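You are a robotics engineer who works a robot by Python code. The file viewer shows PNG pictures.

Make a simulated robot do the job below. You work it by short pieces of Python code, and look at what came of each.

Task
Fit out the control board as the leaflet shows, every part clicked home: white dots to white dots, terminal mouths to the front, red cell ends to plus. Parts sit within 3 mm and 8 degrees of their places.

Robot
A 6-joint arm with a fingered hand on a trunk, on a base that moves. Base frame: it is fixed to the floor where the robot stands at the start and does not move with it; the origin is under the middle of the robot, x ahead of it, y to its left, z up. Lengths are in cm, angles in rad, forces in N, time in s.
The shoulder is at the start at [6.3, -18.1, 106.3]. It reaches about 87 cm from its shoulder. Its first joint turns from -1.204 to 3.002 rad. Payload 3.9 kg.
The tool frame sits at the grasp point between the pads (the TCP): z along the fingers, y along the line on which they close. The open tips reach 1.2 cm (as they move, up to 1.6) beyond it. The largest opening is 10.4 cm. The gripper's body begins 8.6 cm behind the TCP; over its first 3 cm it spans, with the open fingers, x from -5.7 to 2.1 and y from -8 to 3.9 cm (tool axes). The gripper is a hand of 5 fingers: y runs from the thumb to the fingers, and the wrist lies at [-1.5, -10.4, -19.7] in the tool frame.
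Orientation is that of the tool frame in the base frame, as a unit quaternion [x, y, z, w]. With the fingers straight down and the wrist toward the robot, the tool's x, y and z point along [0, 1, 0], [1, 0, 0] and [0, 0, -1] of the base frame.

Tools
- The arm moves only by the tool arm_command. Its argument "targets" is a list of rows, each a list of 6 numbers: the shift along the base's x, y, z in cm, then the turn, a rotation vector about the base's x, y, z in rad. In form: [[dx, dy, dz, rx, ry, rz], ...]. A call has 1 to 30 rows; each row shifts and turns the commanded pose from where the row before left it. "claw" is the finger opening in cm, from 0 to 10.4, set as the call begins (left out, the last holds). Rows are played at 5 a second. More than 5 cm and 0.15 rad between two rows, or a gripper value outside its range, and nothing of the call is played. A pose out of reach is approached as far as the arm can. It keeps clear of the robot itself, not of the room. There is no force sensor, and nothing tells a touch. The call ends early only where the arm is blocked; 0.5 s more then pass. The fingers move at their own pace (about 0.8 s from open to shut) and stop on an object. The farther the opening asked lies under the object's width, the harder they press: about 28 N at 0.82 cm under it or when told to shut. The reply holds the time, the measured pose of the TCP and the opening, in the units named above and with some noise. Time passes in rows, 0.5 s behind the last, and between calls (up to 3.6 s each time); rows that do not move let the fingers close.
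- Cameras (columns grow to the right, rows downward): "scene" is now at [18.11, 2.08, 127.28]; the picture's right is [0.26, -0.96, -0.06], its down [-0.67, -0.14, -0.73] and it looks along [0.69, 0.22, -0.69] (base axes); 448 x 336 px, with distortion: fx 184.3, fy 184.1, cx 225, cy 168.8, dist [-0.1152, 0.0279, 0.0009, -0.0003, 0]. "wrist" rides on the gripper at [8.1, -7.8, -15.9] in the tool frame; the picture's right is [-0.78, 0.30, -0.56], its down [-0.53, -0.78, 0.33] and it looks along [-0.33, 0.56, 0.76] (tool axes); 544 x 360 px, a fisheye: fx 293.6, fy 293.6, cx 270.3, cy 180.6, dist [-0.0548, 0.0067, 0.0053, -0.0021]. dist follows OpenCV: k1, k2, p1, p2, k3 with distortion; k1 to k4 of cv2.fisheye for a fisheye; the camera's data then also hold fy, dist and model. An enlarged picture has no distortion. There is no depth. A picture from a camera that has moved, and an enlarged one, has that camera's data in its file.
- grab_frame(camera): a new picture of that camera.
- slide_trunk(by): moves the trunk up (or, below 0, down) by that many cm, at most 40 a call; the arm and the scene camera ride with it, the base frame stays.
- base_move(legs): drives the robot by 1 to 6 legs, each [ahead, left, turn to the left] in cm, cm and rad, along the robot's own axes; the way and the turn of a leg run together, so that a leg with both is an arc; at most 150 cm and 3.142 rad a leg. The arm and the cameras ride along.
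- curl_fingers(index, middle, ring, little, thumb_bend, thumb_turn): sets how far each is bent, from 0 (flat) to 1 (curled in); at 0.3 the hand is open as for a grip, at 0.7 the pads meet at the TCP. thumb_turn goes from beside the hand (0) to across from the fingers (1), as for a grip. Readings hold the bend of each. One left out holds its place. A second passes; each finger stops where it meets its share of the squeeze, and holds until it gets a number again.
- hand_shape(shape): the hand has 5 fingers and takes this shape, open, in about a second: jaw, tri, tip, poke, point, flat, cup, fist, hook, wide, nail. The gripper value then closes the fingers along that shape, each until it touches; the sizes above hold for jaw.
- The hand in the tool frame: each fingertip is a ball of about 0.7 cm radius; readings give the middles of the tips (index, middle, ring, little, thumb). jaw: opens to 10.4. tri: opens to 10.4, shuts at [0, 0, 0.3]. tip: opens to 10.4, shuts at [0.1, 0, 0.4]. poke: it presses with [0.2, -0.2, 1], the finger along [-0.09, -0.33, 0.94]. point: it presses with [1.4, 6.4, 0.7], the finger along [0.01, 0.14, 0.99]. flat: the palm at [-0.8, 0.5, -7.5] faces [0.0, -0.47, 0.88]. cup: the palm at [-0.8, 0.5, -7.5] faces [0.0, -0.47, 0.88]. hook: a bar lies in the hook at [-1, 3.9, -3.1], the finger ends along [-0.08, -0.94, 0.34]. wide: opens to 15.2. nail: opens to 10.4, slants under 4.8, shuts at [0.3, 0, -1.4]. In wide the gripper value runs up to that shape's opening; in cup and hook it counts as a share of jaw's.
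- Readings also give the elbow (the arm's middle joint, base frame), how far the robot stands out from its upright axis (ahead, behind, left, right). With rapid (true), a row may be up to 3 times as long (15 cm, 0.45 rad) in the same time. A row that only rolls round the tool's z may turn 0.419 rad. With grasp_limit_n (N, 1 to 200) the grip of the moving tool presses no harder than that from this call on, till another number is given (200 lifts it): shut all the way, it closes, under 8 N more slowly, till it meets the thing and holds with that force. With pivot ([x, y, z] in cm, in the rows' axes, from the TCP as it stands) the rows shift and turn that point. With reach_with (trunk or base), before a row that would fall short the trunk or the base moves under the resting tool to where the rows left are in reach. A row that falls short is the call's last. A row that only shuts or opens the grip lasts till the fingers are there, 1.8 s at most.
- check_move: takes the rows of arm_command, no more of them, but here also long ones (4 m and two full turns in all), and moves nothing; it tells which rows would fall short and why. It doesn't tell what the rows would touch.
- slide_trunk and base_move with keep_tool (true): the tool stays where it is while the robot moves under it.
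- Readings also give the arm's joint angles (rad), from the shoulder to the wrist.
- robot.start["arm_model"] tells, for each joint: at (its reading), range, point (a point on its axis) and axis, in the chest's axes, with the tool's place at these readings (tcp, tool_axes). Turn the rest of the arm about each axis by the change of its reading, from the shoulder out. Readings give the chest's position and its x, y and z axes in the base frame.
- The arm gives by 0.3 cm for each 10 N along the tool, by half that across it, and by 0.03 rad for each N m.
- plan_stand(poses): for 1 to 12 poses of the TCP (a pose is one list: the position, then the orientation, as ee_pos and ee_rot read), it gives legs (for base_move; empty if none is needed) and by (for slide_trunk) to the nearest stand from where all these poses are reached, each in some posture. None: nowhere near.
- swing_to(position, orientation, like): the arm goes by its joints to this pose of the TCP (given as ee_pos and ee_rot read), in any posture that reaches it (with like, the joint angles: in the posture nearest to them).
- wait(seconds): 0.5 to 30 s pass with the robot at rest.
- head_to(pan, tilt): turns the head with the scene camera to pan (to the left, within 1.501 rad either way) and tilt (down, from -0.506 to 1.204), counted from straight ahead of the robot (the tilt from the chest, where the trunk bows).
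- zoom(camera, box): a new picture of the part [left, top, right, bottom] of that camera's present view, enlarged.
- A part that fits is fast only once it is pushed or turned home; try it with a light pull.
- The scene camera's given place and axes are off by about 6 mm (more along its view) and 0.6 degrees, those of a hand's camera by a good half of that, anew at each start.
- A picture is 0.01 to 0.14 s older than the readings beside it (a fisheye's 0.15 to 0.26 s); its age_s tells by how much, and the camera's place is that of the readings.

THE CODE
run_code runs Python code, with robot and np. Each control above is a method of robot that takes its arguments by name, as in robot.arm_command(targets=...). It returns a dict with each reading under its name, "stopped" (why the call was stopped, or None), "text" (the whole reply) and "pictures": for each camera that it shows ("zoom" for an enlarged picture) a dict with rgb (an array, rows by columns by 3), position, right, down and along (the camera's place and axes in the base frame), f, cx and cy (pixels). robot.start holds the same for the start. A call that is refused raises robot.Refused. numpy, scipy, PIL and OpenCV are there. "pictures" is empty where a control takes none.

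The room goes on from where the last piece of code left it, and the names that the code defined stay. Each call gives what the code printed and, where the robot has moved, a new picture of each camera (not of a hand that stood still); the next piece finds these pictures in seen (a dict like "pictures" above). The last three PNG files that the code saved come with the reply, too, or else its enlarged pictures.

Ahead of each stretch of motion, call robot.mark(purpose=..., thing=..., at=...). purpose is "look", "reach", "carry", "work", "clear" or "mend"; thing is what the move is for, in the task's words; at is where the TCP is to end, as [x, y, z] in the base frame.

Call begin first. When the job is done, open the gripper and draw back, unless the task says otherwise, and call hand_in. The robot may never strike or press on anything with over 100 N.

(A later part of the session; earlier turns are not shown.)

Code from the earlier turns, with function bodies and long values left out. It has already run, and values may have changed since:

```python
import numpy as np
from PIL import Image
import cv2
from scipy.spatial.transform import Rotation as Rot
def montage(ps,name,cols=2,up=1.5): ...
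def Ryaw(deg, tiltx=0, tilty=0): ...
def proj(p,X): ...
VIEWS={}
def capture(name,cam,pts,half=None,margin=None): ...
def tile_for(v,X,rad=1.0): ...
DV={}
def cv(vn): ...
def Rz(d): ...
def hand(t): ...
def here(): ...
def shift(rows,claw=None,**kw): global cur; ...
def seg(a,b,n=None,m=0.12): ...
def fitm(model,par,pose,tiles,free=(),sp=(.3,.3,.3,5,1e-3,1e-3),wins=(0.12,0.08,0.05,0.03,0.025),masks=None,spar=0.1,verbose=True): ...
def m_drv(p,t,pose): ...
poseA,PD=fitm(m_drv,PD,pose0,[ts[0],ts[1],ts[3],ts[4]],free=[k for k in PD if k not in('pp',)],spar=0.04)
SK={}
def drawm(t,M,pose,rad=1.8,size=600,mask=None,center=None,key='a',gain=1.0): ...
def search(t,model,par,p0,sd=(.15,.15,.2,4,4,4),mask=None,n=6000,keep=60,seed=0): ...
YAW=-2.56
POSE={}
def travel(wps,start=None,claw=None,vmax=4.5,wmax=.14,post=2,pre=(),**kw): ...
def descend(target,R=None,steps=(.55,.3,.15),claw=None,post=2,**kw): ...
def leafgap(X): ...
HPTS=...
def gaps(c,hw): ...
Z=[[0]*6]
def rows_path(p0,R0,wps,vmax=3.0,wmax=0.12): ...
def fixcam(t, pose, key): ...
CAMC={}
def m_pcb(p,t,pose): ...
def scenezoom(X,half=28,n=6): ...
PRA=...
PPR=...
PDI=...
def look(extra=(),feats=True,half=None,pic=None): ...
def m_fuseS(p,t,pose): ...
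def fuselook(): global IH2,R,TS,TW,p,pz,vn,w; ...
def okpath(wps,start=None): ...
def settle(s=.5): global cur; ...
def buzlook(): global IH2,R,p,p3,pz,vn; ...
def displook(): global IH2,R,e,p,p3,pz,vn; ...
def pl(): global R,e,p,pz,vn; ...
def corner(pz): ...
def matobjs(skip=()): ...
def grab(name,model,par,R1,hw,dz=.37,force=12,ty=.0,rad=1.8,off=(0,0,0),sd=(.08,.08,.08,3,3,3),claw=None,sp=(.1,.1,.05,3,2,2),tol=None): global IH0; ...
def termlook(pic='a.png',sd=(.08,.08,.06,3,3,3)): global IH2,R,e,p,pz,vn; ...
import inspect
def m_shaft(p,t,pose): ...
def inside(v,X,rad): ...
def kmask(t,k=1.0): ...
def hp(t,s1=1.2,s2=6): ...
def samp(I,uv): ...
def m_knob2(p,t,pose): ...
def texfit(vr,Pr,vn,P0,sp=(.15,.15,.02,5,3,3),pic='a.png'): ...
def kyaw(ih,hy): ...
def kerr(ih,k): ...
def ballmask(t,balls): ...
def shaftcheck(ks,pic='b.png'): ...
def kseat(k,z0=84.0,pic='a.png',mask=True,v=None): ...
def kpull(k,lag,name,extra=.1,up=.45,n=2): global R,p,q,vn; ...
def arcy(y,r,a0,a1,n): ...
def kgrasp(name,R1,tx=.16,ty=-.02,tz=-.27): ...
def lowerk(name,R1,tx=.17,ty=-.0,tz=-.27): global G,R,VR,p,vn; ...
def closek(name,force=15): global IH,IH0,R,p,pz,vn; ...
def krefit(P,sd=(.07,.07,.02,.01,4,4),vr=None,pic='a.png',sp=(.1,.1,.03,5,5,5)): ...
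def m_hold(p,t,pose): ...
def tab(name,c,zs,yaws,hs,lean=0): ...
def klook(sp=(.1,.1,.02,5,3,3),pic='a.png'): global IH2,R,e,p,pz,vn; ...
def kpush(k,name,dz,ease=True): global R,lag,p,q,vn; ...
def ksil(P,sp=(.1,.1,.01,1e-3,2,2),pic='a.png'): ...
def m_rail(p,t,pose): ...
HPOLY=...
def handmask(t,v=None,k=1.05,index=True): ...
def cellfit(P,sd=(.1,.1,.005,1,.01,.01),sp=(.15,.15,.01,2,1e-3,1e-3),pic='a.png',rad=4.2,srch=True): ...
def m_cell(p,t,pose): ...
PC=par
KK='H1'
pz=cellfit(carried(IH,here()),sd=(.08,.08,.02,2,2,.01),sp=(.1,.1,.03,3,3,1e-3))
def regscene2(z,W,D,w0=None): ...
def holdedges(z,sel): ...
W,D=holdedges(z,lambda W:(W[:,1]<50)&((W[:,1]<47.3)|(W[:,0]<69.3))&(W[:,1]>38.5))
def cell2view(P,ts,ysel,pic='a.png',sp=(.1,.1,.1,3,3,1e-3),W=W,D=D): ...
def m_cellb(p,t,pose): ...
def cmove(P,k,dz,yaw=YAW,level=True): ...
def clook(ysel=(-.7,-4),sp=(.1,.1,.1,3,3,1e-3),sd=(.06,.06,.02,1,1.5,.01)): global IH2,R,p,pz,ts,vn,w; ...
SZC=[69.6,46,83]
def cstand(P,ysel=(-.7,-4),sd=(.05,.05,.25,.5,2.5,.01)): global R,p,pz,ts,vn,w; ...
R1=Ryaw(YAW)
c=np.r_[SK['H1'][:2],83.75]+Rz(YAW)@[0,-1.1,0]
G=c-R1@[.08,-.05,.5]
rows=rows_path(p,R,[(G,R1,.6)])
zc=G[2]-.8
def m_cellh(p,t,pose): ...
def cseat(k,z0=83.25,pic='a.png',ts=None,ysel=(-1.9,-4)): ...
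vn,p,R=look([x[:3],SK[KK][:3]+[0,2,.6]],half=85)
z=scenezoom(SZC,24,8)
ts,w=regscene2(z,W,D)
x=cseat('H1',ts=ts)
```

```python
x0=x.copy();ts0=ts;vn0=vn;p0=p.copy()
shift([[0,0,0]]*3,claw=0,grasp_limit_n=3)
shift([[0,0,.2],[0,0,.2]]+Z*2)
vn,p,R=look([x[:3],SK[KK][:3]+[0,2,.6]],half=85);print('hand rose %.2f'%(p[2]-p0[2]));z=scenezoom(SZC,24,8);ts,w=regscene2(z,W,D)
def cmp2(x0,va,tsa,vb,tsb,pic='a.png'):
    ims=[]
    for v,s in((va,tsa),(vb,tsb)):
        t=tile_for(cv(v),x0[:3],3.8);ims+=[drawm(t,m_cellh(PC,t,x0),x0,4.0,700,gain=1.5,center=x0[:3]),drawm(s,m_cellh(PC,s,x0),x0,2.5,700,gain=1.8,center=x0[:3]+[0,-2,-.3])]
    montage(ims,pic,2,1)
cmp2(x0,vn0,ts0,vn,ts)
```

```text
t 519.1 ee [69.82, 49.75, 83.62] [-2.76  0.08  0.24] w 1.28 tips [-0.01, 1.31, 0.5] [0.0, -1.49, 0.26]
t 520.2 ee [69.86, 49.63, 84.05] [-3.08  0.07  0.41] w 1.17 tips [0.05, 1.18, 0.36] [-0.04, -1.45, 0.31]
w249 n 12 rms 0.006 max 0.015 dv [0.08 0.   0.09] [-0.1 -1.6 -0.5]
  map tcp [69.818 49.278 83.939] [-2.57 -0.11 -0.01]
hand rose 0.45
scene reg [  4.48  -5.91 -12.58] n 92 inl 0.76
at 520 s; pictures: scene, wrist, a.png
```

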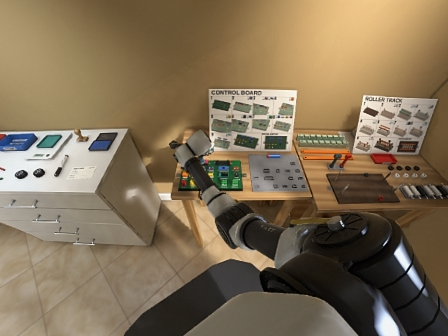

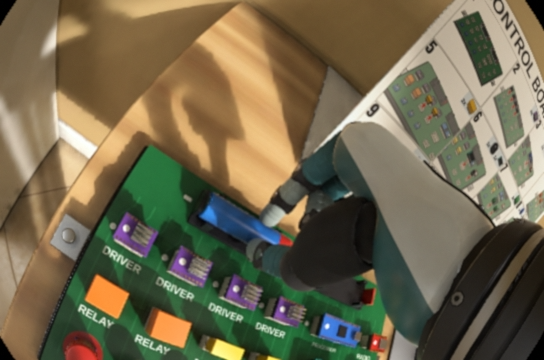

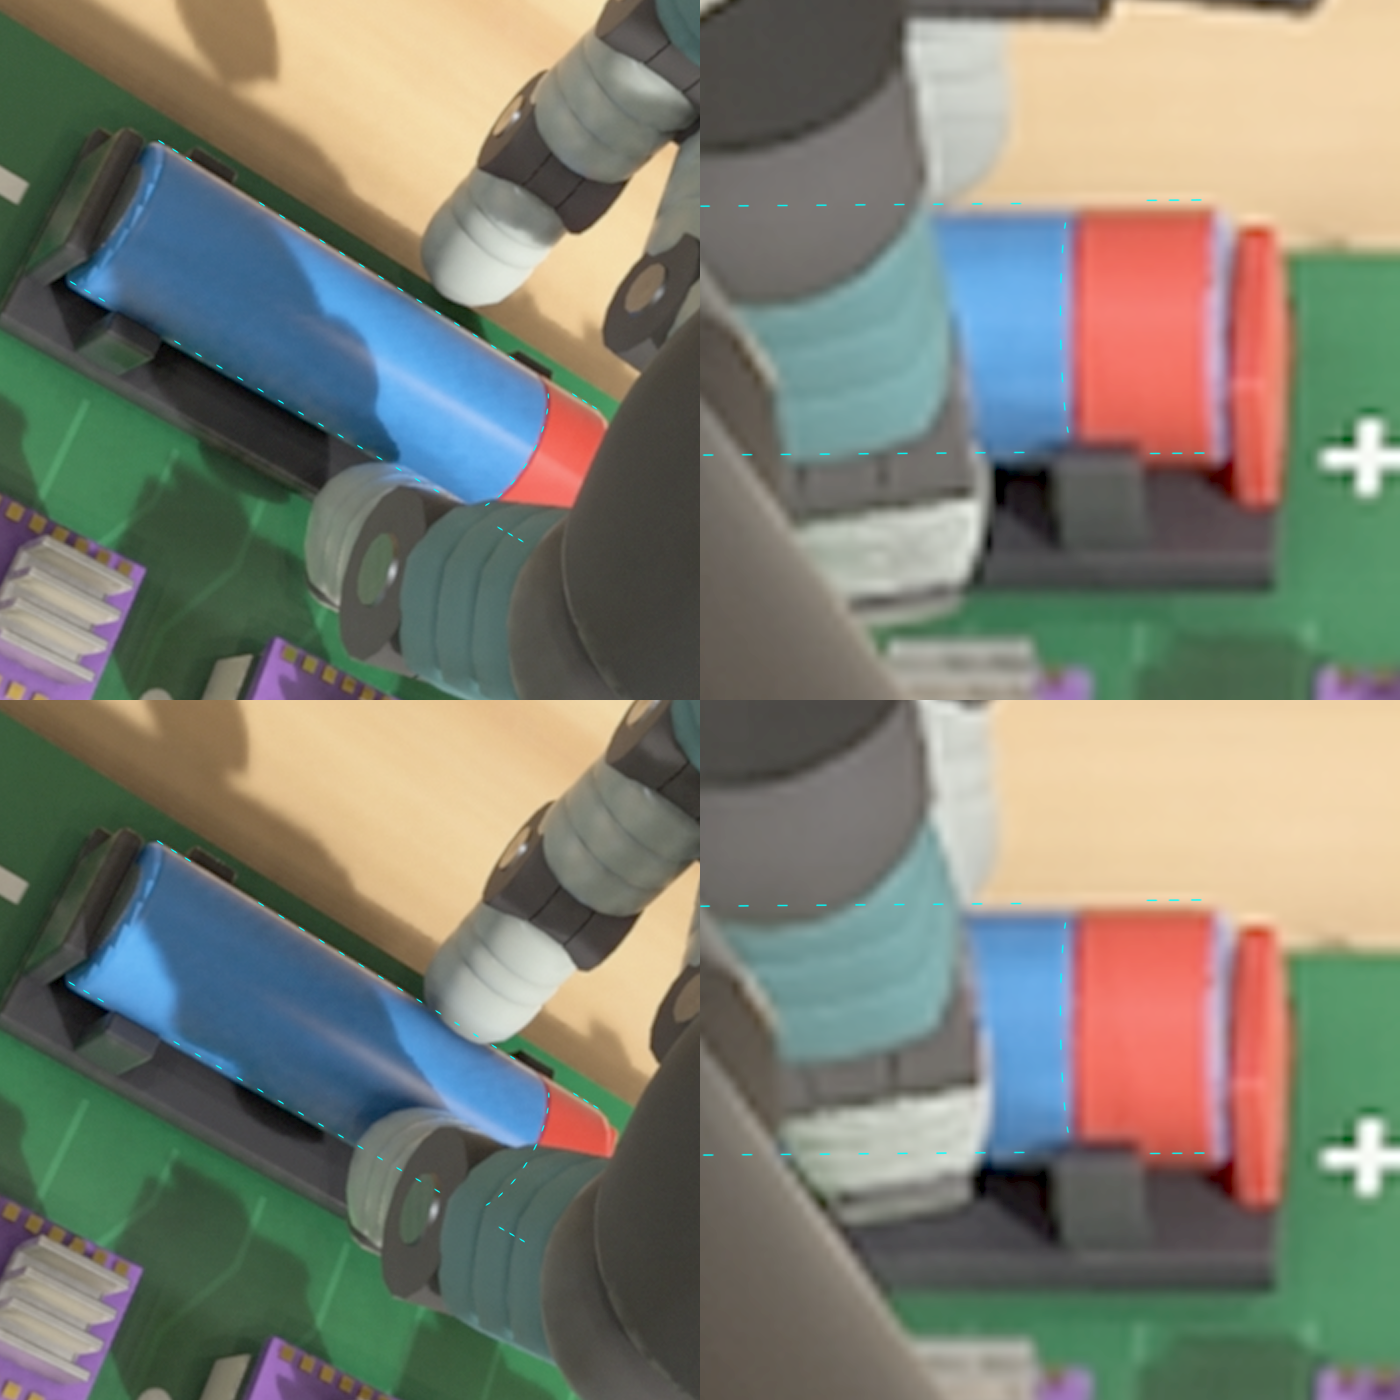

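```python
POSE['H1']=x0.copy()
names=[k for k,v in globals().items() if callable(v) and k.startswith('m_')];print(names)
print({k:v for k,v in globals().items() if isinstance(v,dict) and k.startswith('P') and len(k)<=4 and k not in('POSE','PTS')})
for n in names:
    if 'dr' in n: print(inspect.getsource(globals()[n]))
```

```text
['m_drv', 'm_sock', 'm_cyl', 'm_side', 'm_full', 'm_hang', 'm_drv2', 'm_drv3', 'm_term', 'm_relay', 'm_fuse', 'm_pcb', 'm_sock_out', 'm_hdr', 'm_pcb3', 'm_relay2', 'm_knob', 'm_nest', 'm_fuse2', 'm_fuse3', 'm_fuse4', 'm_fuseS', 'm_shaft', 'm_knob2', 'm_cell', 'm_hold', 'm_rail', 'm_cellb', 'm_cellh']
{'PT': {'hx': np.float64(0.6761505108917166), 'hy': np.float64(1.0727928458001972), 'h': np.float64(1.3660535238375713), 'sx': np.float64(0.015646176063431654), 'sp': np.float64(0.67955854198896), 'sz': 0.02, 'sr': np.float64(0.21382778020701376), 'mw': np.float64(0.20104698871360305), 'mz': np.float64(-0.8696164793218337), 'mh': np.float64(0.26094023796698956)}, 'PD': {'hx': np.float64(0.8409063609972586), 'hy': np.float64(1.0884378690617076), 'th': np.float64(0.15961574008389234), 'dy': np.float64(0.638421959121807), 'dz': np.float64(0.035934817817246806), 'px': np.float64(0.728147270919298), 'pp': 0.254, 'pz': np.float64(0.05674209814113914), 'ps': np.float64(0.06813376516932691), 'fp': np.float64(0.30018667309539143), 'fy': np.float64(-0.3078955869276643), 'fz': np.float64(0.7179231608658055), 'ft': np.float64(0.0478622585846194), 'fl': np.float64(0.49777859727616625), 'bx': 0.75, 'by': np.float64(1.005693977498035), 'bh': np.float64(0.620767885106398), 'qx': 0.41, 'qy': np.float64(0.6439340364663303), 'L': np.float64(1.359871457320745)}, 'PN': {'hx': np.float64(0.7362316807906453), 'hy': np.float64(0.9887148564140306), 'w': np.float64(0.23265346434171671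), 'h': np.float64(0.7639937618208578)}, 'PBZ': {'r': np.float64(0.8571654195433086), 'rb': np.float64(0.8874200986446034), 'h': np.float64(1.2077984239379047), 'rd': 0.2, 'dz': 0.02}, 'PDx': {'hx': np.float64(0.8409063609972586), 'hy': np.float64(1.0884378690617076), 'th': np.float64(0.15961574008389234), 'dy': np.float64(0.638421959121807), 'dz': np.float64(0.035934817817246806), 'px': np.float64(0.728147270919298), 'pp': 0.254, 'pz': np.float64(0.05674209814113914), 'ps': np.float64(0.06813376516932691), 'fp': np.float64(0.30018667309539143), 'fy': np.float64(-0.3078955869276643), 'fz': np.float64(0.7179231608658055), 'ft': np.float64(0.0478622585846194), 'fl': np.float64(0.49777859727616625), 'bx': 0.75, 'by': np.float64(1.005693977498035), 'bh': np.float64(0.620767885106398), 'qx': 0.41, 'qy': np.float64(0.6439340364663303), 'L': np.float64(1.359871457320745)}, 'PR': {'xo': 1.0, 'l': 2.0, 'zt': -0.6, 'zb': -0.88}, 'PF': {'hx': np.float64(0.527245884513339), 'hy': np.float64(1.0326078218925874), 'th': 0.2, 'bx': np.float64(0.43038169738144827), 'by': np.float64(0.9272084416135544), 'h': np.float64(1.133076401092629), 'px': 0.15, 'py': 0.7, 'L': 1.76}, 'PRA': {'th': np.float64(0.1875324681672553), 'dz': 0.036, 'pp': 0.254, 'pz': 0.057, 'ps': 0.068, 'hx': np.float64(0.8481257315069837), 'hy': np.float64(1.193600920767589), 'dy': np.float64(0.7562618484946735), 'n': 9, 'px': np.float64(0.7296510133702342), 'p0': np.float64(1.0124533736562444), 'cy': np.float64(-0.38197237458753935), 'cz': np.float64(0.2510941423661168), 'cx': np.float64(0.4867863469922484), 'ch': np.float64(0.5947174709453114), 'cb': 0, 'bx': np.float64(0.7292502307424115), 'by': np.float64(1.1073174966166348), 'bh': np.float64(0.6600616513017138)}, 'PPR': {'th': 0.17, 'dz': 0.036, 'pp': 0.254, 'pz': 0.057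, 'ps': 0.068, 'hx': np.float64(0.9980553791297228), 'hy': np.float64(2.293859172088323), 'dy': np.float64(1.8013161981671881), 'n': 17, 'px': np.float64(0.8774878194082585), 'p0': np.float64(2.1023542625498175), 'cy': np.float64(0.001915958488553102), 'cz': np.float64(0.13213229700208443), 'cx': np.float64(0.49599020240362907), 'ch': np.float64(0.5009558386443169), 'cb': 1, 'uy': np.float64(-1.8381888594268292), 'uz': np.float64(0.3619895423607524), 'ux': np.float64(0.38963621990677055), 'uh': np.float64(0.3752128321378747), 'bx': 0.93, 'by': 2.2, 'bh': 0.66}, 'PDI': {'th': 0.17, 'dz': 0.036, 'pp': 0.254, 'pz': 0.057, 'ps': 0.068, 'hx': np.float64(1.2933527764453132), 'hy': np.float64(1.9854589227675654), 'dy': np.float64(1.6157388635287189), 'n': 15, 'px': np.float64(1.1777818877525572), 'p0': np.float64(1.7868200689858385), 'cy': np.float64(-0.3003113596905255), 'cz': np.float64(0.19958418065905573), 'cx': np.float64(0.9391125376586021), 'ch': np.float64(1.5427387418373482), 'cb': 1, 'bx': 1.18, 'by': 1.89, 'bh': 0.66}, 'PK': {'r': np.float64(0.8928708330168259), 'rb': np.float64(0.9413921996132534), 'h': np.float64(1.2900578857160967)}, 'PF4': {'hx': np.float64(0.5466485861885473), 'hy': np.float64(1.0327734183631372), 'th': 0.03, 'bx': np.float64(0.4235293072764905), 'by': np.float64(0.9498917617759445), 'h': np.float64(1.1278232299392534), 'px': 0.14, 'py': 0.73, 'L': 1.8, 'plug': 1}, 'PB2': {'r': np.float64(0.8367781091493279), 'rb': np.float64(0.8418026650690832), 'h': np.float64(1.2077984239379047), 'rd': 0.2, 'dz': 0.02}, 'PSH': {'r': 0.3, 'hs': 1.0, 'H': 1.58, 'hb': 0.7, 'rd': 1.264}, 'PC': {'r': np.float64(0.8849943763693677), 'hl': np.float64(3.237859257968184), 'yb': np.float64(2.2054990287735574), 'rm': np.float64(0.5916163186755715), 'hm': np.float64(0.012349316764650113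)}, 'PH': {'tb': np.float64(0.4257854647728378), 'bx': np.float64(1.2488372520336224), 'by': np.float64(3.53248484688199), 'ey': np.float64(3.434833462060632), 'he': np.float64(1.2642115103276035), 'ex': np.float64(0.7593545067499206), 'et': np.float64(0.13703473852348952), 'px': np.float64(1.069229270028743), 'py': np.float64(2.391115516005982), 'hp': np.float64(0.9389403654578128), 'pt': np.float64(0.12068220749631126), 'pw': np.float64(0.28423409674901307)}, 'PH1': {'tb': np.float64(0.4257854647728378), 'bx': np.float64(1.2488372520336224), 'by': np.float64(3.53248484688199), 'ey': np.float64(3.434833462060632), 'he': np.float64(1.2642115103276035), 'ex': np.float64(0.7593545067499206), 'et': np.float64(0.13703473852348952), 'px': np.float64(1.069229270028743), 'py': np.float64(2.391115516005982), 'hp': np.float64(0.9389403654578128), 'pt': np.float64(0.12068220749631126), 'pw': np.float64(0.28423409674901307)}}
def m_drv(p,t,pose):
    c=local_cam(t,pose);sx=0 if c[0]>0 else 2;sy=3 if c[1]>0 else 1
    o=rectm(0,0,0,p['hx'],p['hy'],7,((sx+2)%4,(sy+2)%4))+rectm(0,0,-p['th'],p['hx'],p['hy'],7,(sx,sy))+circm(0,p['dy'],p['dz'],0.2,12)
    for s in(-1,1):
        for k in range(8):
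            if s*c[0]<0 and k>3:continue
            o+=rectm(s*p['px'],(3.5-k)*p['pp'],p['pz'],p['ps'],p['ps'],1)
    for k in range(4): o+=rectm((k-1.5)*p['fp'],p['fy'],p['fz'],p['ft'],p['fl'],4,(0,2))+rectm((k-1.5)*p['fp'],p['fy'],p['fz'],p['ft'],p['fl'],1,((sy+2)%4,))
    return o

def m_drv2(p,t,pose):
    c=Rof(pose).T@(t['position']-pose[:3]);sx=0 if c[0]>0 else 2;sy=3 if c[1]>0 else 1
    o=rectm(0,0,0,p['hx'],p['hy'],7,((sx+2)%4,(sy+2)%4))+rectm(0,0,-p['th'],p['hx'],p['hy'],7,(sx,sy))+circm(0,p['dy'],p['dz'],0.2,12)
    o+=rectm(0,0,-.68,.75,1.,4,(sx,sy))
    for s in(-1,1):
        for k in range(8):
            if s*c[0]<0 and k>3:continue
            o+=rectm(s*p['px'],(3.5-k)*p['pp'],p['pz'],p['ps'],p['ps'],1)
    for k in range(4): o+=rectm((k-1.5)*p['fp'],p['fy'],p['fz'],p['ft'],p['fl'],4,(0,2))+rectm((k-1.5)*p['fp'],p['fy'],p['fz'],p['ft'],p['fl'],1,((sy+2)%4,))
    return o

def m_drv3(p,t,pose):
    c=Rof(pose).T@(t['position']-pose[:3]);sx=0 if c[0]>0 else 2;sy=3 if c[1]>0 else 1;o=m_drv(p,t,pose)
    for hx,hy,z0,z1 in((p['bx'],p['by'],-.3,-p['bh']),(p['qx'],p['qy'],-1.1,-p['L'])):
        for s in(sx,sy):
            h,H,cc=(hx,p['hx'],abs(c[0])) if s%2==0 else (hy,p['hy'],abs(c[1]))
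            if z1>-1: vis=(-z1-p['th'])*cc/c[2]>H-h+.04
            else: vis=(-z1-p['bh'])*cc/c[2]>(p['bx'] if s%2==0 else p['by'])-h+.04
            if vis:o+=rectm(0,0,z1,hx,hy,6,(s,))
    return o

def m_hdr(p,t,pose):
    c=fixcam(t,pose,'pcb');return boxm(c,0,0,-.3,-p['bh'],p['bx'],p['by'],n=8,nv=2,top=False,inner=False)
at 520 s; pictures: none, as the robot has not moved
```

```python
def multi(model,par,P,vs,rad=1.5,masks=True,sp=(.1,.1,.1,2,2,2)):
    tl=[];mk=[]
    for v in vs:
        t=inside(v,P[:3],rad)
        if t is None: continue
        U=proj(cv(v)['full'],np.array([P[:3]+[a,b,0] for a in(-rad*.7,rad*.7) for b in(-rad*.7,rad*.7)]))
        if any(cv2.pointPolygonTest(HPOLY,(float(a),float(b)),True)>-3 or (238<a<300 and 190<b<290) for a,b in U): continue
        tl.append(t)
    CAMC.clear();x,_=fitm(model,par,P,tl,sp=sp,wins=(.06,.04,.03,.025));print('   views',len(tl));return x,tl
VS=['w188','w192','w197','w201','w205','w208','w216','w224','w232','w236','w241','w243','w246','w248']
ims=[]
for k in('S1','S2','S3','S4'):
    print(k,end=' ');x,tl=multi(m_drv,PD,np.r_[SK[k][:2],SK[k][2]+.68,YAW,0,0],VS);print('   off',(x-SK[k])[:3].round(3))
    ims.append(drawm(tl[-1],m_drv(PD,tl[-1],x),x,1.8,450,gain=1.3))
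for k,par in(('radio',PRA),('proc',PPR),('disp',PDI)):
    print(k,end=' ');x,tl=multi(m_pcb,par,np.r_[SK[k][:2],SK[k][2]+.68,YAW,0,0],VS+['w213','w229','w238'],rad=2.0);print('   off',(x-SK[k])[:3].round(3))
    ims.append(drawm(tl[-1],m_pcb(par,tl[-1],x),x,2.8,450,gain=1.3))
montage(ims,'a.png',4,1)
```

```text
S1 pose [66.016 56.827 83.387] [-3.  -0.2 -0.6] sd [0.001 0.001 0.002] [0.1 0.1 0.1] {} used 1204/1240 inl 0.84
   views 10
   off [0.001 0.022 0.711]
S2 pose [65.845 53.035 83.387] [-2.7 -0.2 -0.9] sd [0.001 0.001 0.001] [0.1 0.1 0.1] {} used 955/992 inl 0.83
   views 8
   off [0.007 0.025 0.695]
S3 pose [65.678 49.245 83.39 ] [-2.9 -0.5 -1.2] sd [0.006 0.002 0.006] [0.1 0.1 0.1] {} used 491/496 inl 0.90
   views 4
   off [0.006 0.018 0.702]
S4 pose [65.512 45.46  83.39 ] [-2.7 -0.2 -1.1] sd [0.001 0.001 0.001] [0.1 0.1 0.1] {} used 1100/1116 inl 0.85
   views 9
   off [0.014 0.025 0.696]
radio pose [64.993 34.075 83.39 ] [ 0.4  0.1 -1.4] sd [0.002 0.001 0.002] [0.1 0.1 0.2] {} used 517/544 inl 0.78
   views 4
   off [-0.005  0.008  0.693]
proc pose [65.258 39.799 83.381] [-2.4  0.1 -0.5] sd [0.001 0.001 0.001] [0.  0.  0.1] {} used 2533/2592 inl 0.79
   views 12
   off [0.005 0.042 0.695]
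disp pose [61.239 39.974 83.396] [-2.7 -0.  -1.7] sd [0.001 0.001 0.002] [0.  0.1 0.1] {} used 907/920 inl 0.76
   views 5
   off [-0.021  0.042  0.709]
at 520 s; pictures: a.png
```

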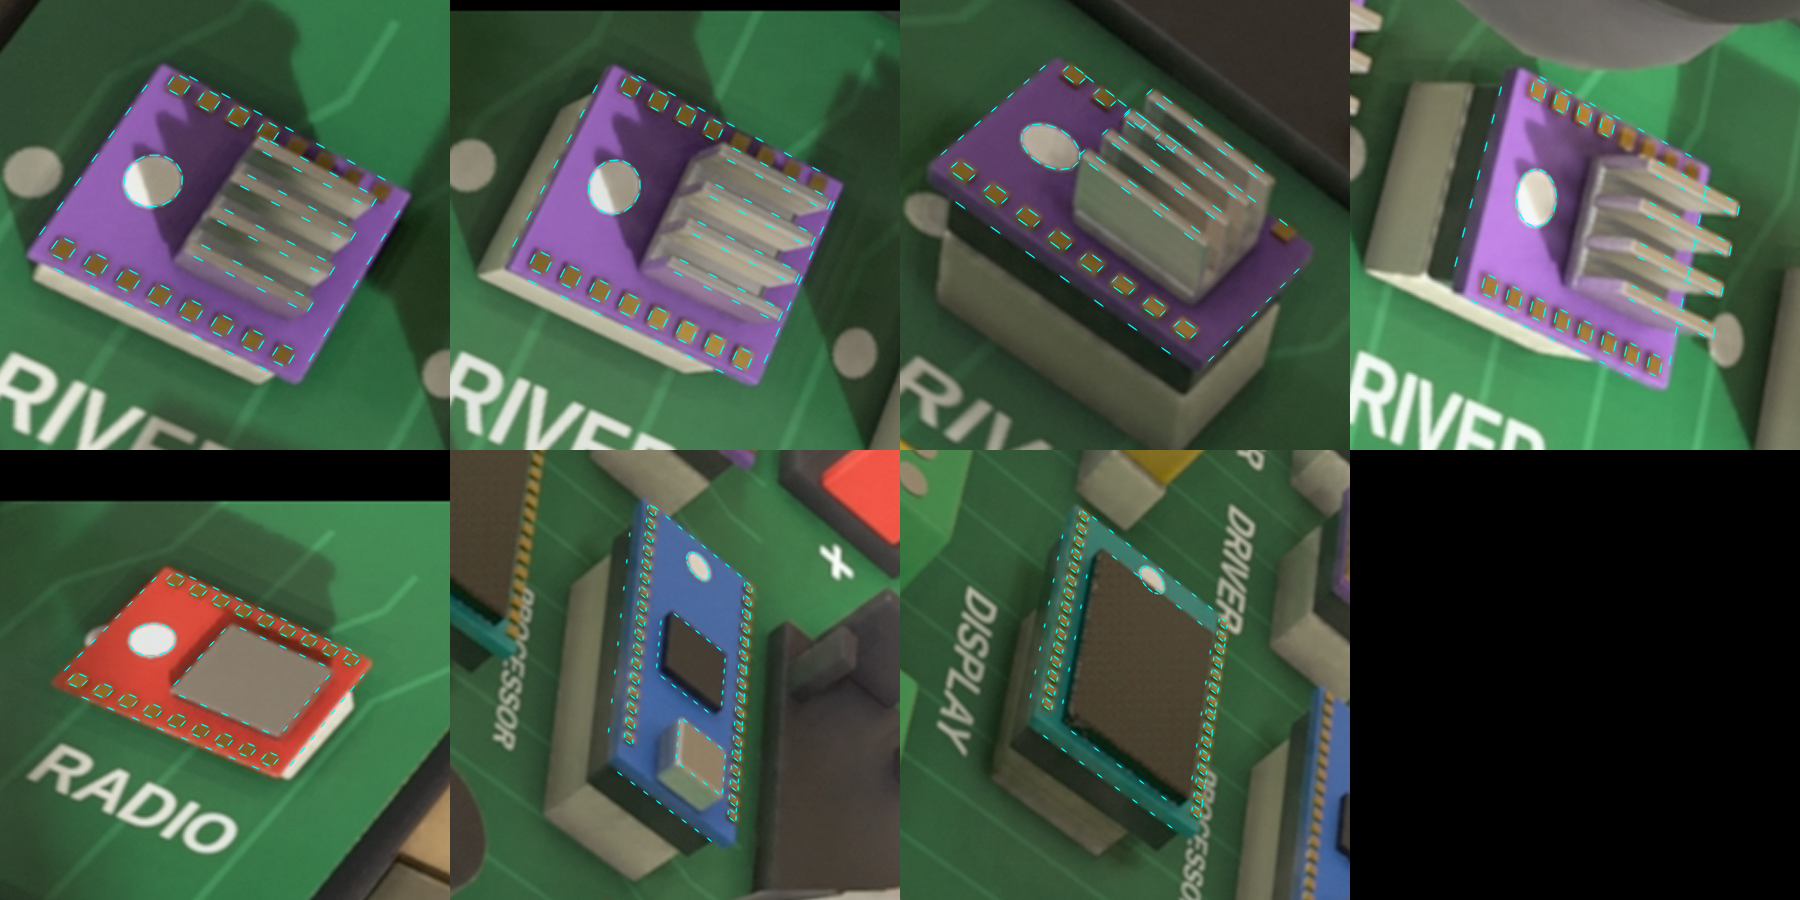

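```python
import io,contextlib
for i in range(40,72):
    v='w%d'%i
    if v not in VIEWS or v not in DV: continue
    P=np.r_[SK['S3'][:2]+[.006,.02],83.45,YAW,0,0];t=tile_for(cv(v),P[:3],1.5)
    pp,RR=hand(cv(v)['full']);c=VIEWS[v]['cur']
    if t is None or np.linalg.norm(pp[:2]-P[:2])>3: continue
    with contextlib.redirect_stdout(io.StringIO()):
        P1,sc=search(t,m_drv,PD,P,(.02,.02,.25,1,2,2),None,n=2500)
        x,_=fitm(m_drv,PD,np.r_[P[:2],P1[2:]],[t],sp=(.005,.005,.2,1,2,2),wins=(.05,.035,.025))
    print(v,'t',c['time_s'],'w',c['width'],'tcp',pp.round(2),'z %.3f'%x[2],x[3:].round(1),'sc %.2f'%sc)
```

```text
w55 t 132.5 w 1.26 tcp [65.71 49.16 84.34] z 83.059 [-1.8 -0.6  2.3] sc 0.20
w56 t 133.4 w 1.26 tcp [65.55 49.15 83.73] z 84.319 [-2.   0.  -0.5] sc 0.69
w57 t 134.5 w 1.3 tcp [65.56 49.11 83.13] z 83.788 [-2.2 -0.5 -0.1] sc 0.75
w58 t 137.1 w 2.67 tcp [65.51 49.07 85.46] z 83.381 [-2.2 -0.9 -1.1] sc 0.94
w59 t 139.0 w 0.0 tcp [65.74 49.05 84.58] z 83.399 [-2.5 -0.8 -0.6] sc 0.61
at 520 s; pictures: none, as the robot has not moved
```

```python
for i in list(range(9,82)):
    v='w%d'%i
    if v not in VIEWS or v not in DV: continue
    pp,RR=hand(cv(v)['full']);c=VIEWS[v]['cur'];s=''
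    ks=[k for k in('S1','S2','S3','S4') if np.linalg.norm(pp[:2]-SK[k][:2])<2.2]
    if ks:
        k=ks[0];P=np.r_[SK[k][:2]+[.006,.02],83.6,YAW,0,0];t=tile_for(cv(v),P[:3],1.5)
        with contextlib.redirect_stdout(io.StringIO()):
            P1,sc=search(t,m_drv,PD,P,(.02,.02,.35,1,2,2),None,n=3000)
            x,_=fitm(m_drv,PD,np.r_[P[:2],P1[2:]],[t],sp=(.005,.005,.2,1,2,2),wins=(.05,.035,.025))
        s='%s z %.3f %s sc %.2f'%(k,x[2],x[3:].round(1),sc)
        print(v,'t',c['time_s'],'w',c['width'],'tcp',pp.round(2),s)
```

```text
w9 t 37.9 w 1.3 tcp [65.94 56.92 84.4 ] S1 z 84.981 [-2.1  1.  -1.9] sc 0.52
w10 t 38.8 w 1.3 tcp [65.94 56.66 83.42] S1 z 84.218 [-0.2 -3.   1.7] sc 0.53
w11 t 39.9 w 1.3 tcp [65.92 56.81 83.62] S1 z 84.340 [-0.4 -1.2 -2.2] sc 0.68
w12 t 41.4 w 1.29 tcp [65.89 56.82 82.91] S1 z 83.638 [-1.7  0.7  0.5] sc 0.74
w13 t 42.5 w 1.29 tcp [65.87 56.87 82.67] S1 z 83.400 [-2.7 -1.1 -0. ] sc 0.74
w14 t 44.4 w 1.36 tcp [65.88 56.84 83.12] S1 z 83.392 [-2.8 -0.6  0.1] sc 0.75
w15 t 47.7 w 2.48 tcp [66.09 47.97 86.99] S3 z 82.429 [-2.9 -0.9 -6.5] sc 0.43
w27 t 79.8 w 1.6 tcp [64.97 45.31 84.5 ] S4 z 84.784 [-1.5  1.7 -2.5] sc 0.32
w28 t 80.7 w 1.6 tcp [65.33 45.42 83.73] S4 z 84.372 [-2.8  1.1  0.7] sc 0.70
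w29 t 82.1 w 1.61 tcp [65.27 45.49 83.29] S4 z 83.902 [-3.6  0.1  0.2] sc 0.76
w30 t 82.9 w 1.61 tcp [65.24 45.53 82.81] S4 z 83.406 [-3.1 -3.   0.6] sc 0.72
w31 t 83.8 w 1.61 tcp [65.25 45.55 82.77] S4 z 83.391 [-2.9 -0.3  0.1] sc 0.68
w32 t 85.7 w 1.5 tcp [65.27 45.48 83.14] S4 z 83.392 [-2.7 -0.2 -0.2] sc 0.78
w36 t 96.8 w 1.25 tcp [65.61 52.86 84.5 ] S2 z 85.050 [-0.6  0.7 -2.3] sc 0.65
w37 t 97.7 w 1.25 tcp [65.73 52.72 83.59] S2 z 84.286 [-1.6  2.9  1.7] sc 0.72
w38 t 99.0 w 1.26 tcp [65.81 52.9  83.29] S2 z 83.979 [-2.   2.   0.9] sc 0.67
w39 t 99.0 w 1.26 tcp [65.81 52.9  83.29] S2 z 83.977 [-3.8 -0.4  0.9] sc 0.67
w40 t 100.5 w 1.26 tcp [65.71 52.76 83.08] S2 z 83.789 [-2.4  1.4  0.5] sc 0.76
w41 t 101.6 w 1.26 tcp [65.68 52.77 82.69] S2 z 83.401 [-2.4 -1.  -0.4] sc 0.79
w42 t 103.3 w 1.18 tcp [65.69 52.73 83.19] S2 z 83.819 [-4.8  5.2 -0.2] sc 0.72
w43 t 105.4 w 1.01 tcp [65.77 52.89 82.71] S2 z 83.413 [-2.1 -1.   1. ] sc 0.75
w44 t 106.5 w 1.02 tcp [65.74 52.82 82.74] S2 z 83.441 [-3.7 -0.7  1.5] sc 0.87
w45 t 107.4 w 0.95 tcp [65.7  52.8  82.95] S2 z 83.527 [-3.4  5.3 -1.3] sc 0.74
w46 t 110.6 w 0.0 tcp [65.76 52.81 85.55] S2 z 83.372 [-2.5 -0.  -0.7] sc 0.83
w47 t 111.9 w 0.0 tcp [65.89 52.81 84.82] S2 z 83.381 [-2.6  0.  -0.5] sc 0.80
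w48 t 116.3 w 0.38 tcp [65.93 52.65 84.24] S2 z 83.390 [-2.9 -1.2  0.8] sc 0.66
w49 t 117.6 w 0.0 tcp [65.83 52.69 84.66] S2 z 83.410 [-2.3 -1.8 -1.1] sc 0.65
w50 t 120.5 w 1.37 tcp [65.8  52.91 82.85] S2 z 83.390 [-2.4 -1.  -0.3] sc 0.95
w51 t 121.5 w 1.35 tcp [65.77 52.89 83.18] S2 z 83.403 [-2.5 -1.1  0. ] sc 0.78
w55 t 132.5 w 1.26 tcp [65.71 49.16 84.34] S3 z 84.674 [-3.5 -2.4 -0.8] sc 0.23
w56 t 133.4 w 1.26 tcp [65.55 49.15 83.73] S3 z 84.321 [-2.  -0.1 -0.5] sc 0.73
w57 t 134.5 w 1.3 tcp [65.56 49.11 83.13] S3 z 83.787 [-2.2 -0.5 -0.1] sc 0.75
w58 t 137.1 w 2.67 tcp [65.51 49.07 85.46] S3 z 83.380 [-2.3 -1.  -1.1] sc 0.94
w59 t 139.0 w 0.0 tcp [65.74 49.05 84.58] S3 z 83.397 [-2.6 -0.7 -0.6] sc 0.61
at 520 s; pictures: none, as the robot has not moved
```

```python
p,R=here();R1=Ryaw(YAW);S3=np.r_[65.678,49.245,83.39,-2.9,0,0];G=S3[:3]-R1@[.05,-.02,.24];print(G)
robot.mark(purpose='reach',thing='third driver',at=G.tolist())
wps=[(p+[0,0,.9],R),(p+[-.1,0,1.6],R1),(np.r_[G[:2]+[1.5,0],85.7],R1),(np.r_[G[:2],85.4],R1),(np.r_[G[:2],84.7],R1)]
travel(wps,claw=2.25,pre=Z,post=1,grasp_limit_n=12);settle()
vn,p,R=look([S3[:3]]);print((R.T@(S3[:3]-p)).round(2));gaps(S3[:3],.84)
t=tile_for(cv(vn),S3[:3],2.5);Image.fromarray(drawm(t,m_drv(PD,t,S3),S3,3.5,900,gain=1.3)).save('a.png')
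```

```text
[65.69574676 49.19415659 83.63      ]
t 522.6 ee [65.63, 49.63, 84.78] [-3.08  0.07  0.41] w 2.29 tips [0.04, 1.8, 0.43] [-0.09, -1.95, 0.33]
  q [ 0.46 -0.02  0.    1.38 -0.38 -1.29  0.62]
w250 n 15 rms 0.006 max 0.020 dv [0.06 0.03 0.04] [-0.  -1.2  0.3]
  map tcp [65.769 49.253 84.682] [-2.57 -0.07 -0.02]
[-0.01 -0.09  1.29]
  part in tool [-0.01 -0.09  1.29] gap index 0.35 thumb 0.27
at 523 s; pictures: scene, wrist, a.png
```

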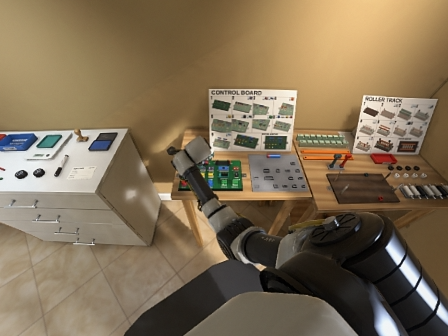

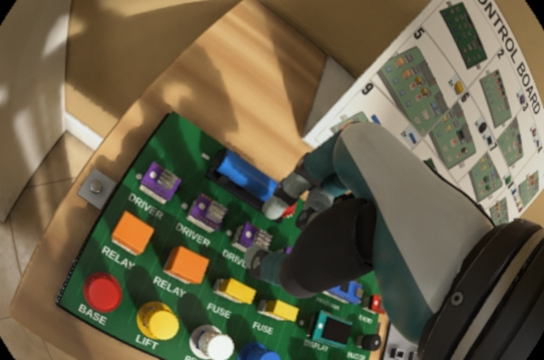

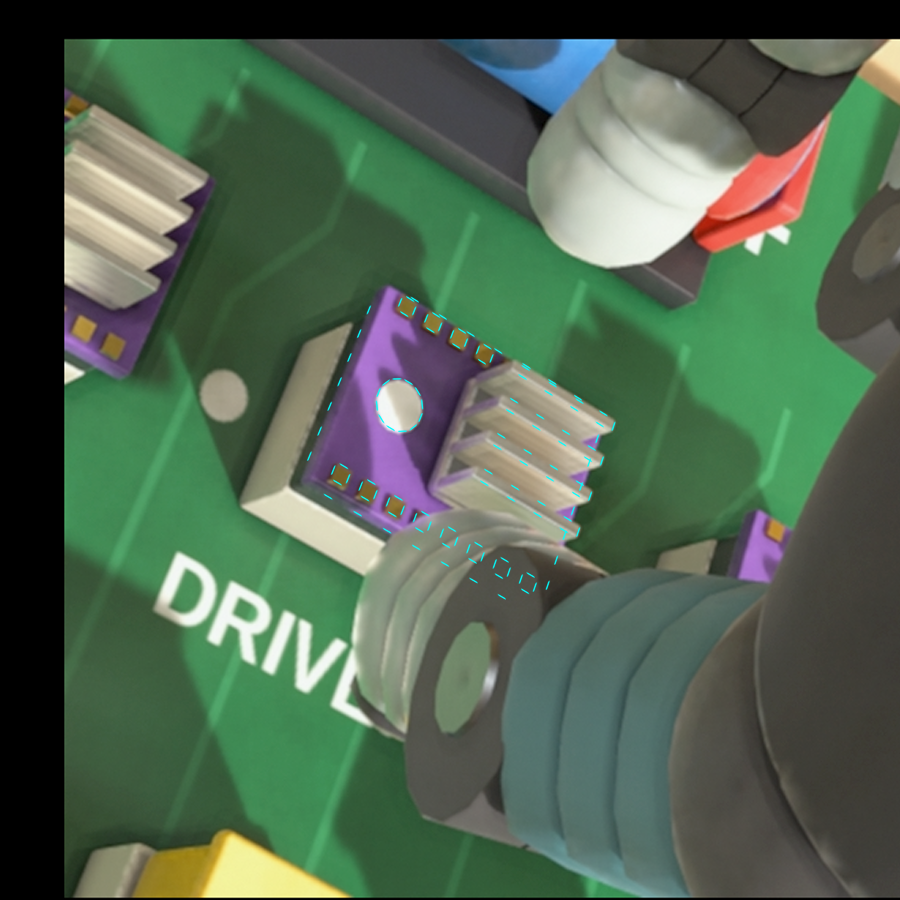

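```python
def drvz(k='S3',model=m_drv,par=PD,P=None,pic='c.png',rad=1.8):
    P=P.copy();t=tile_for(cv(vn),P[:3],rad);mk=handmask(t);CAMC.clear()
    P1,sc=search(t,model,par,P+[0,0,.1,0,0,0],(.02,.02,.2,.5,2,2),mk,n=2500)
    x,_=fitm(model,par,np.r_[P[:2],P1[2:]],[t],sp=(.005,.005,.2,1,2,2),wins=(.05,.035,.025),masks=[mk]);print('  %s z %.3f (home %.3f) score %.2f'%(k,x[2],P[2],sc))
    Image.fromarray(drawm(t,model(par,t,P),P,rad+.6,900,gain=1.3,mask=mk)).save(pic);return x
G[2]=83.48;descend(G,R1,(.4,.35,.25),post=1)
robot.mark(purpose='work',thing='third driver',at=(G+[0,0,.4]).tolist())
shift([[0,0,0]]*3,claw=0,grasp_limit_n=2)
shift([[0,0,.2],[0,0,.2]]+Z*2)
vn,p,R=look([S3[:3]]);print('hand rose %.2f'%(p[2]-G[2]));x=drvz(P=S3)
```

```text
t 524.2 ee [65.83, 49.58, 83.65] [-3.08  0.07  0.41] w 2.29 tips [0.04, 1.8, 0.43] [-0.09, -1.95, 0.33]
t 525.7 ee [65.62, 49.7, 83.66] [-3.08  0.07  0.41] w 1.2 tips [0.11, 1.36, 0.39] [0.01, -1.53, 0.26]
t 526.6 ee [65.53, 49.53, 83.98] [-2.84  0.15  0.33] w 1.12 tips [0.11, 1.08, 0.45] [-0.03, -1.27, 0.31]
w251 n 14 rms 0.005 max 0.016 dv [0.21 0.07 0.08] [ 0.1 -2.8 -1.2]
  map tcp [65.659 49.216 83.867] [-2.57  0.01  0.02]
hand rose 0.39
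pose [65.678 49.246 83.401] [-2.7 -1.3  0.7] sd [0.004 0.004 0.008] [0.2 0.3 0.4] {} used 59/124 inl 0.76
  S3 z 83.401 (home 83.390) score 0.56
at 527 s; pictures: scene, wrist, c.png
```

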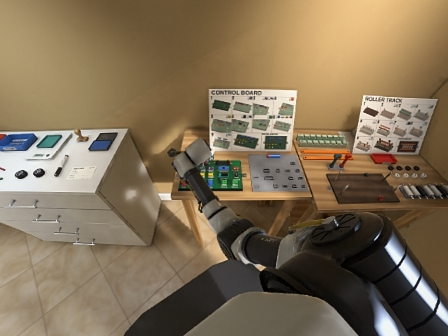

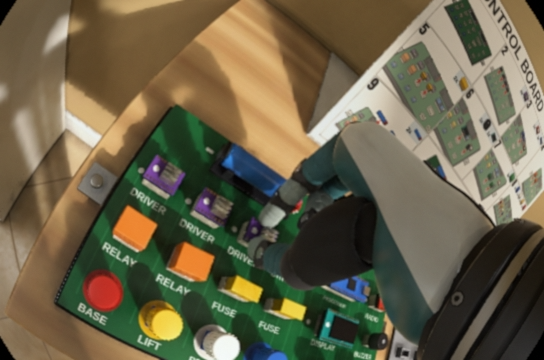

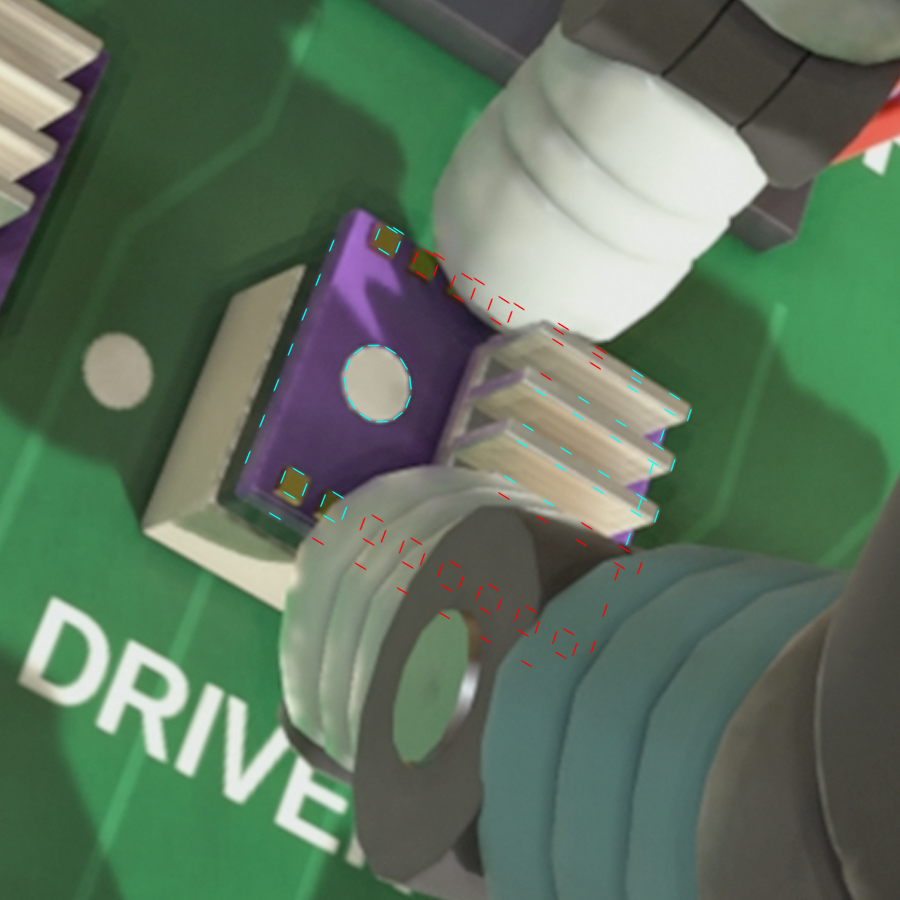

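```python
HW=HPTS.copy();HW[7:10,1]+=2.3;HW[10:12,1]-=2.3
def clr(p,R): return (leafgap(p+HW[:,:3]@R.T)-HW[:,3]).min()
def pathclr(p,R,wps):
    m=9e9
    for w in wps:
        rv=Rot.from_matrix(w[1]@R.T).as_rotvec()
        for s in np.linspace(0,1,12): m=min(m,clr(p+s*(w[0]-p),Rot.from_rotvec(rv*s).as_matrix()@R))
        p,R=w[0],w[1]
    return round(m,1)
C2=POSE['cell2'];p,R=here()
for lean in (8,10,12,15):
    R1=Ryaw(-92.4,0,lean);G=C2[:3]+[0,0,.42]-R1@[0.0,-.05,.35]
    wps=[(p+[0,0,1],R),(p+[0,0,2.4],R),(np.r_[69,32,87],Ryaw(-47,0,lean/2)),(G+[-.7,2.5,3.6],R1),(G+[0,0,1.7],R1),(G-[0,0,.3],R1)]
    print(lean,G.round(2),R1[:,2].round(2),okpath(wps),pathclr(p,R,wps))
    R2=Ryaw(87.44);T=np.r_[SK['H2'][:2],84.6]
    w2=[(G+[0,0,1.5],R1),(G+[-1,1,3.8],Ryaw(-85,0,lean)),(np.r_[70.5,26,86.8],Ryaw(0,0,lean/2)),(T+[0,-1,2.2],Ryaw(80)),(T+[0,0,1],R2),(T,R2)]
    print('   carry',okpath(wps[:-1]+w2),pathclr(G,R1,w2))
```

```text
8 [73.37 14.54 82.54] [ 0.14 -0.01 -0.99] ok 3.7
   carry ok 3.8
10 [73.36 14.54 82.54] [ 0.17 -0.01 -0.98] ok 3.7
   carry ok 3.8
12 [73.35 14.55 82.54] [ 0.21 -0.01 -0.98] ok 3.7
   carry ok 3.8
15 [73.33 14.55 82.53] [ 0.26 -0.01 -0.97] ok 3.7
   carry ok 3.8
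at 527 s; pictures: scene, wrist
```

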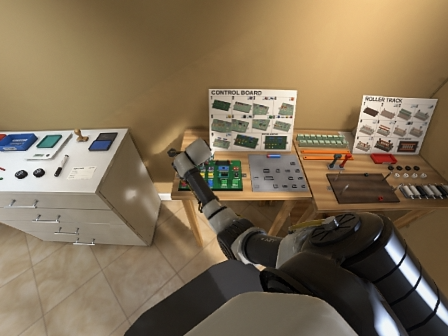

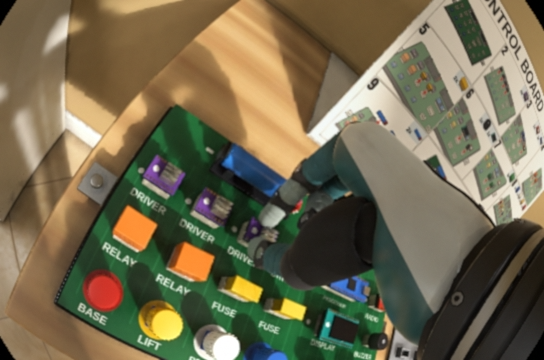

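```python
DP=np.r_[61.239,39.974,83.396,-2.7,0,0];p,R=here()
for lean in (0,5,10):
    R1=Ryaw(-92.6,0,lean);G=DP[:3]-R1@[0,-.05,.1]
    wps=[(p+[0,0,2.0],R),(np.r_[G[:2]+[1,1.5],86],R1),(G+[0,0,1.3],R1),(G-[0,0,.8],R1)]
    R3=Ryaw(-92.4,0,10);G3=C2[:3]+[0,0,.42]-R3@[0.0,-.05,.35]
    print(lean,okpath(wps),'| then cell',okpath(wps[:-1]+[(G+[0,0,2.5],R1),(G3+[-1,2.5,3.6],R3),(G3,R3)]))
```

```text
0 ok | then cell  row 7 (row 7: joint 5 at its end (1 is at the shoulder); short by 0.8 cm
5 ok | then cell ok
10 ok | then cell ok
at 527 s; pictures: scene, wrist
```

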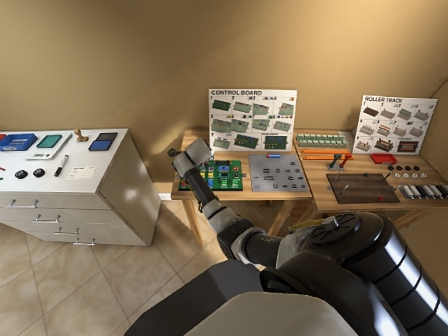

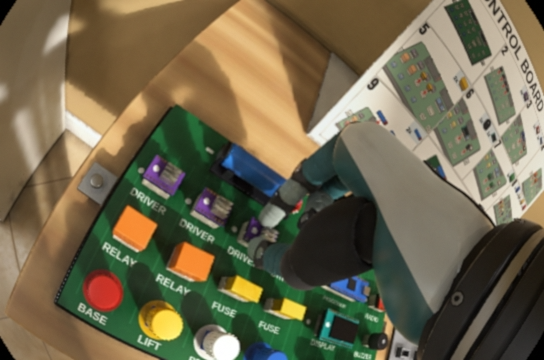

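```python
R1=Ryaw(-92.6,0,6);G=DP[:3]-R1@[0.03,-.05,.1]
robot.mark(purpose='reach',thing='display',at=G.tolist())
shift([[0,0,.1],[0,0,.7],[-.1,-.1,1.1]],claw=2.0,grasp_limit_n=12)
p1=p+[-.1,-.1,1.9]
travel([(np.r_[G[:2]+[.4,.8],85.8],R1),(G+[0,0,1.4],R1)],start=(p1,R),claw=4.55,post=1);settle()
vn,p,R=look([DP[:3]],half=70);print((R.T@(DP[:3]-p)).round(2));gaps(DP[:3],1.99)
t=tile_for(cv(vn),DP[:3],3.5);Image.fromarray(drawm(t,m_pcb(PDI,t,DP),DP,4.5,900,gain=1.3)).save('a.png')
```

```text
t 527.6 ee [65.6, 49.45, 85.88] [-2.92  0.15  0.33] w 2.11 tips [-0.08, 1.74, 0.41] [-0.01, -1.79, 0.34]
t 530.6 ee [61.39, 40.05, 85.06] [-92.88  -6.3   -0.27] w 4.51 tips [0.04, 3.01, 0.36] [-0.01, -3.09, 0.34]
  q [ 0.58 -0.    0.    1.14 -0.63 -1.96  2.06]
w252 n 6 rms 0.007 max 0.015 dv [-0.07 -0.09  0.04] [-0.4 -1.  -0.2]
  map tcp [61.336 39.959 84.859] [-92.55  -5.82  -0.32]
[-0.25 -0.01  1.45]
  part in tool [-0.25 -0.01  1.45] gap index 0.33 thumb 0.34
at 531 s; pictures: scene, wrist, a.png
```

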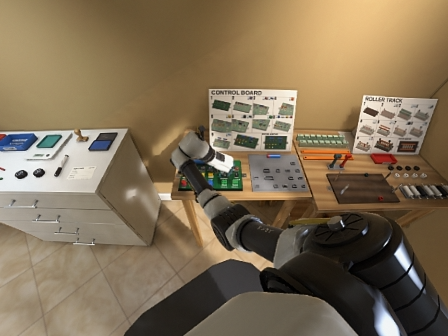

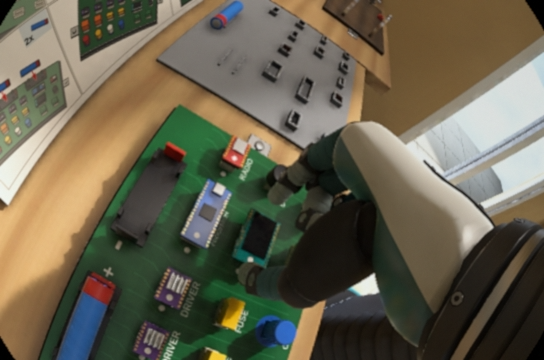

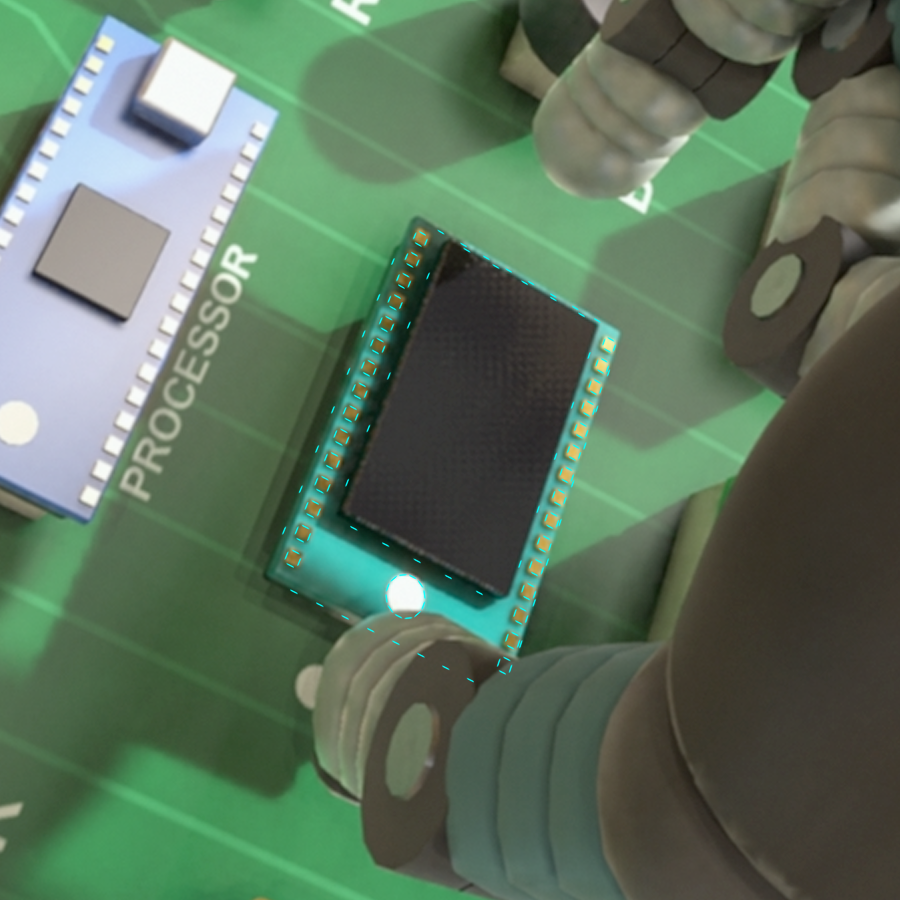

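```python
capture(vn,'wrist',[SK['H2'][:3]+[0,0,.6],SK['H1'][:3]+[0,-1,.9],POSE['cell2'][:3]],half=75,margin=4);VH=vn
descend(G,R1,(.4,.35,.25),post=1)
robot.mark(purpose='work',thing='display',at=(G+[0,0,.35]).tolist())
shift([[0,0,0]]*3,claw=0,grasp_limit_n=2)
shift([[0,0,.18],[0,0,.18]]+Z*2)
vn,p,R=look([DP[:3]],half=70);print('hand rose %.2f'%(p[2]-G[2]));x=drvz('display',m_pcb,PDI,DP,rad=2.8)
```

```text
t 531.9 ee [61.29, 40.01, 83.47] [-9.276e+01 -6.650e+00 -5.000e-02] w 4.51 tips [0.04, 3.01, 0.36] [-0.01, -3.09, 0.34]
t 533.6 ee [61.29, 40.01, 83.5] [-9.264e+01 -6.650e+00 -4.000e-02] w 3.79 tips [0.02, 2.45, 0.45] [0.01, -2.83, 0.31]
t 534.8 ee [61.1, 40.07, 84.12] [-9.264e+01 -6.650e+00 -4.000e-02] w 3.17 tips [0.02, 2.1, 0.42] [0.05, -2.33, 0.23]
w253 n 6 rms 0.008 max 0.019 dv [-0.25 -0.04  0.03] [ 0.1 -2.2 -0.7]
  map tcp [61.15  39.877 83.9  ] [-92.49  -6.17  -0.31]
hand rose 0.41
pose [61.246 39.968 83.396] [-2.7 -0.2 -2.2] sd [0.003 0.004 0.009] [0.1 0.2 0.2] {} used 136/184 inl 0.90
  display z 83.396 (home 83.396) score 0.85
at 535 s; pictures: scene, wrist, c.png
```

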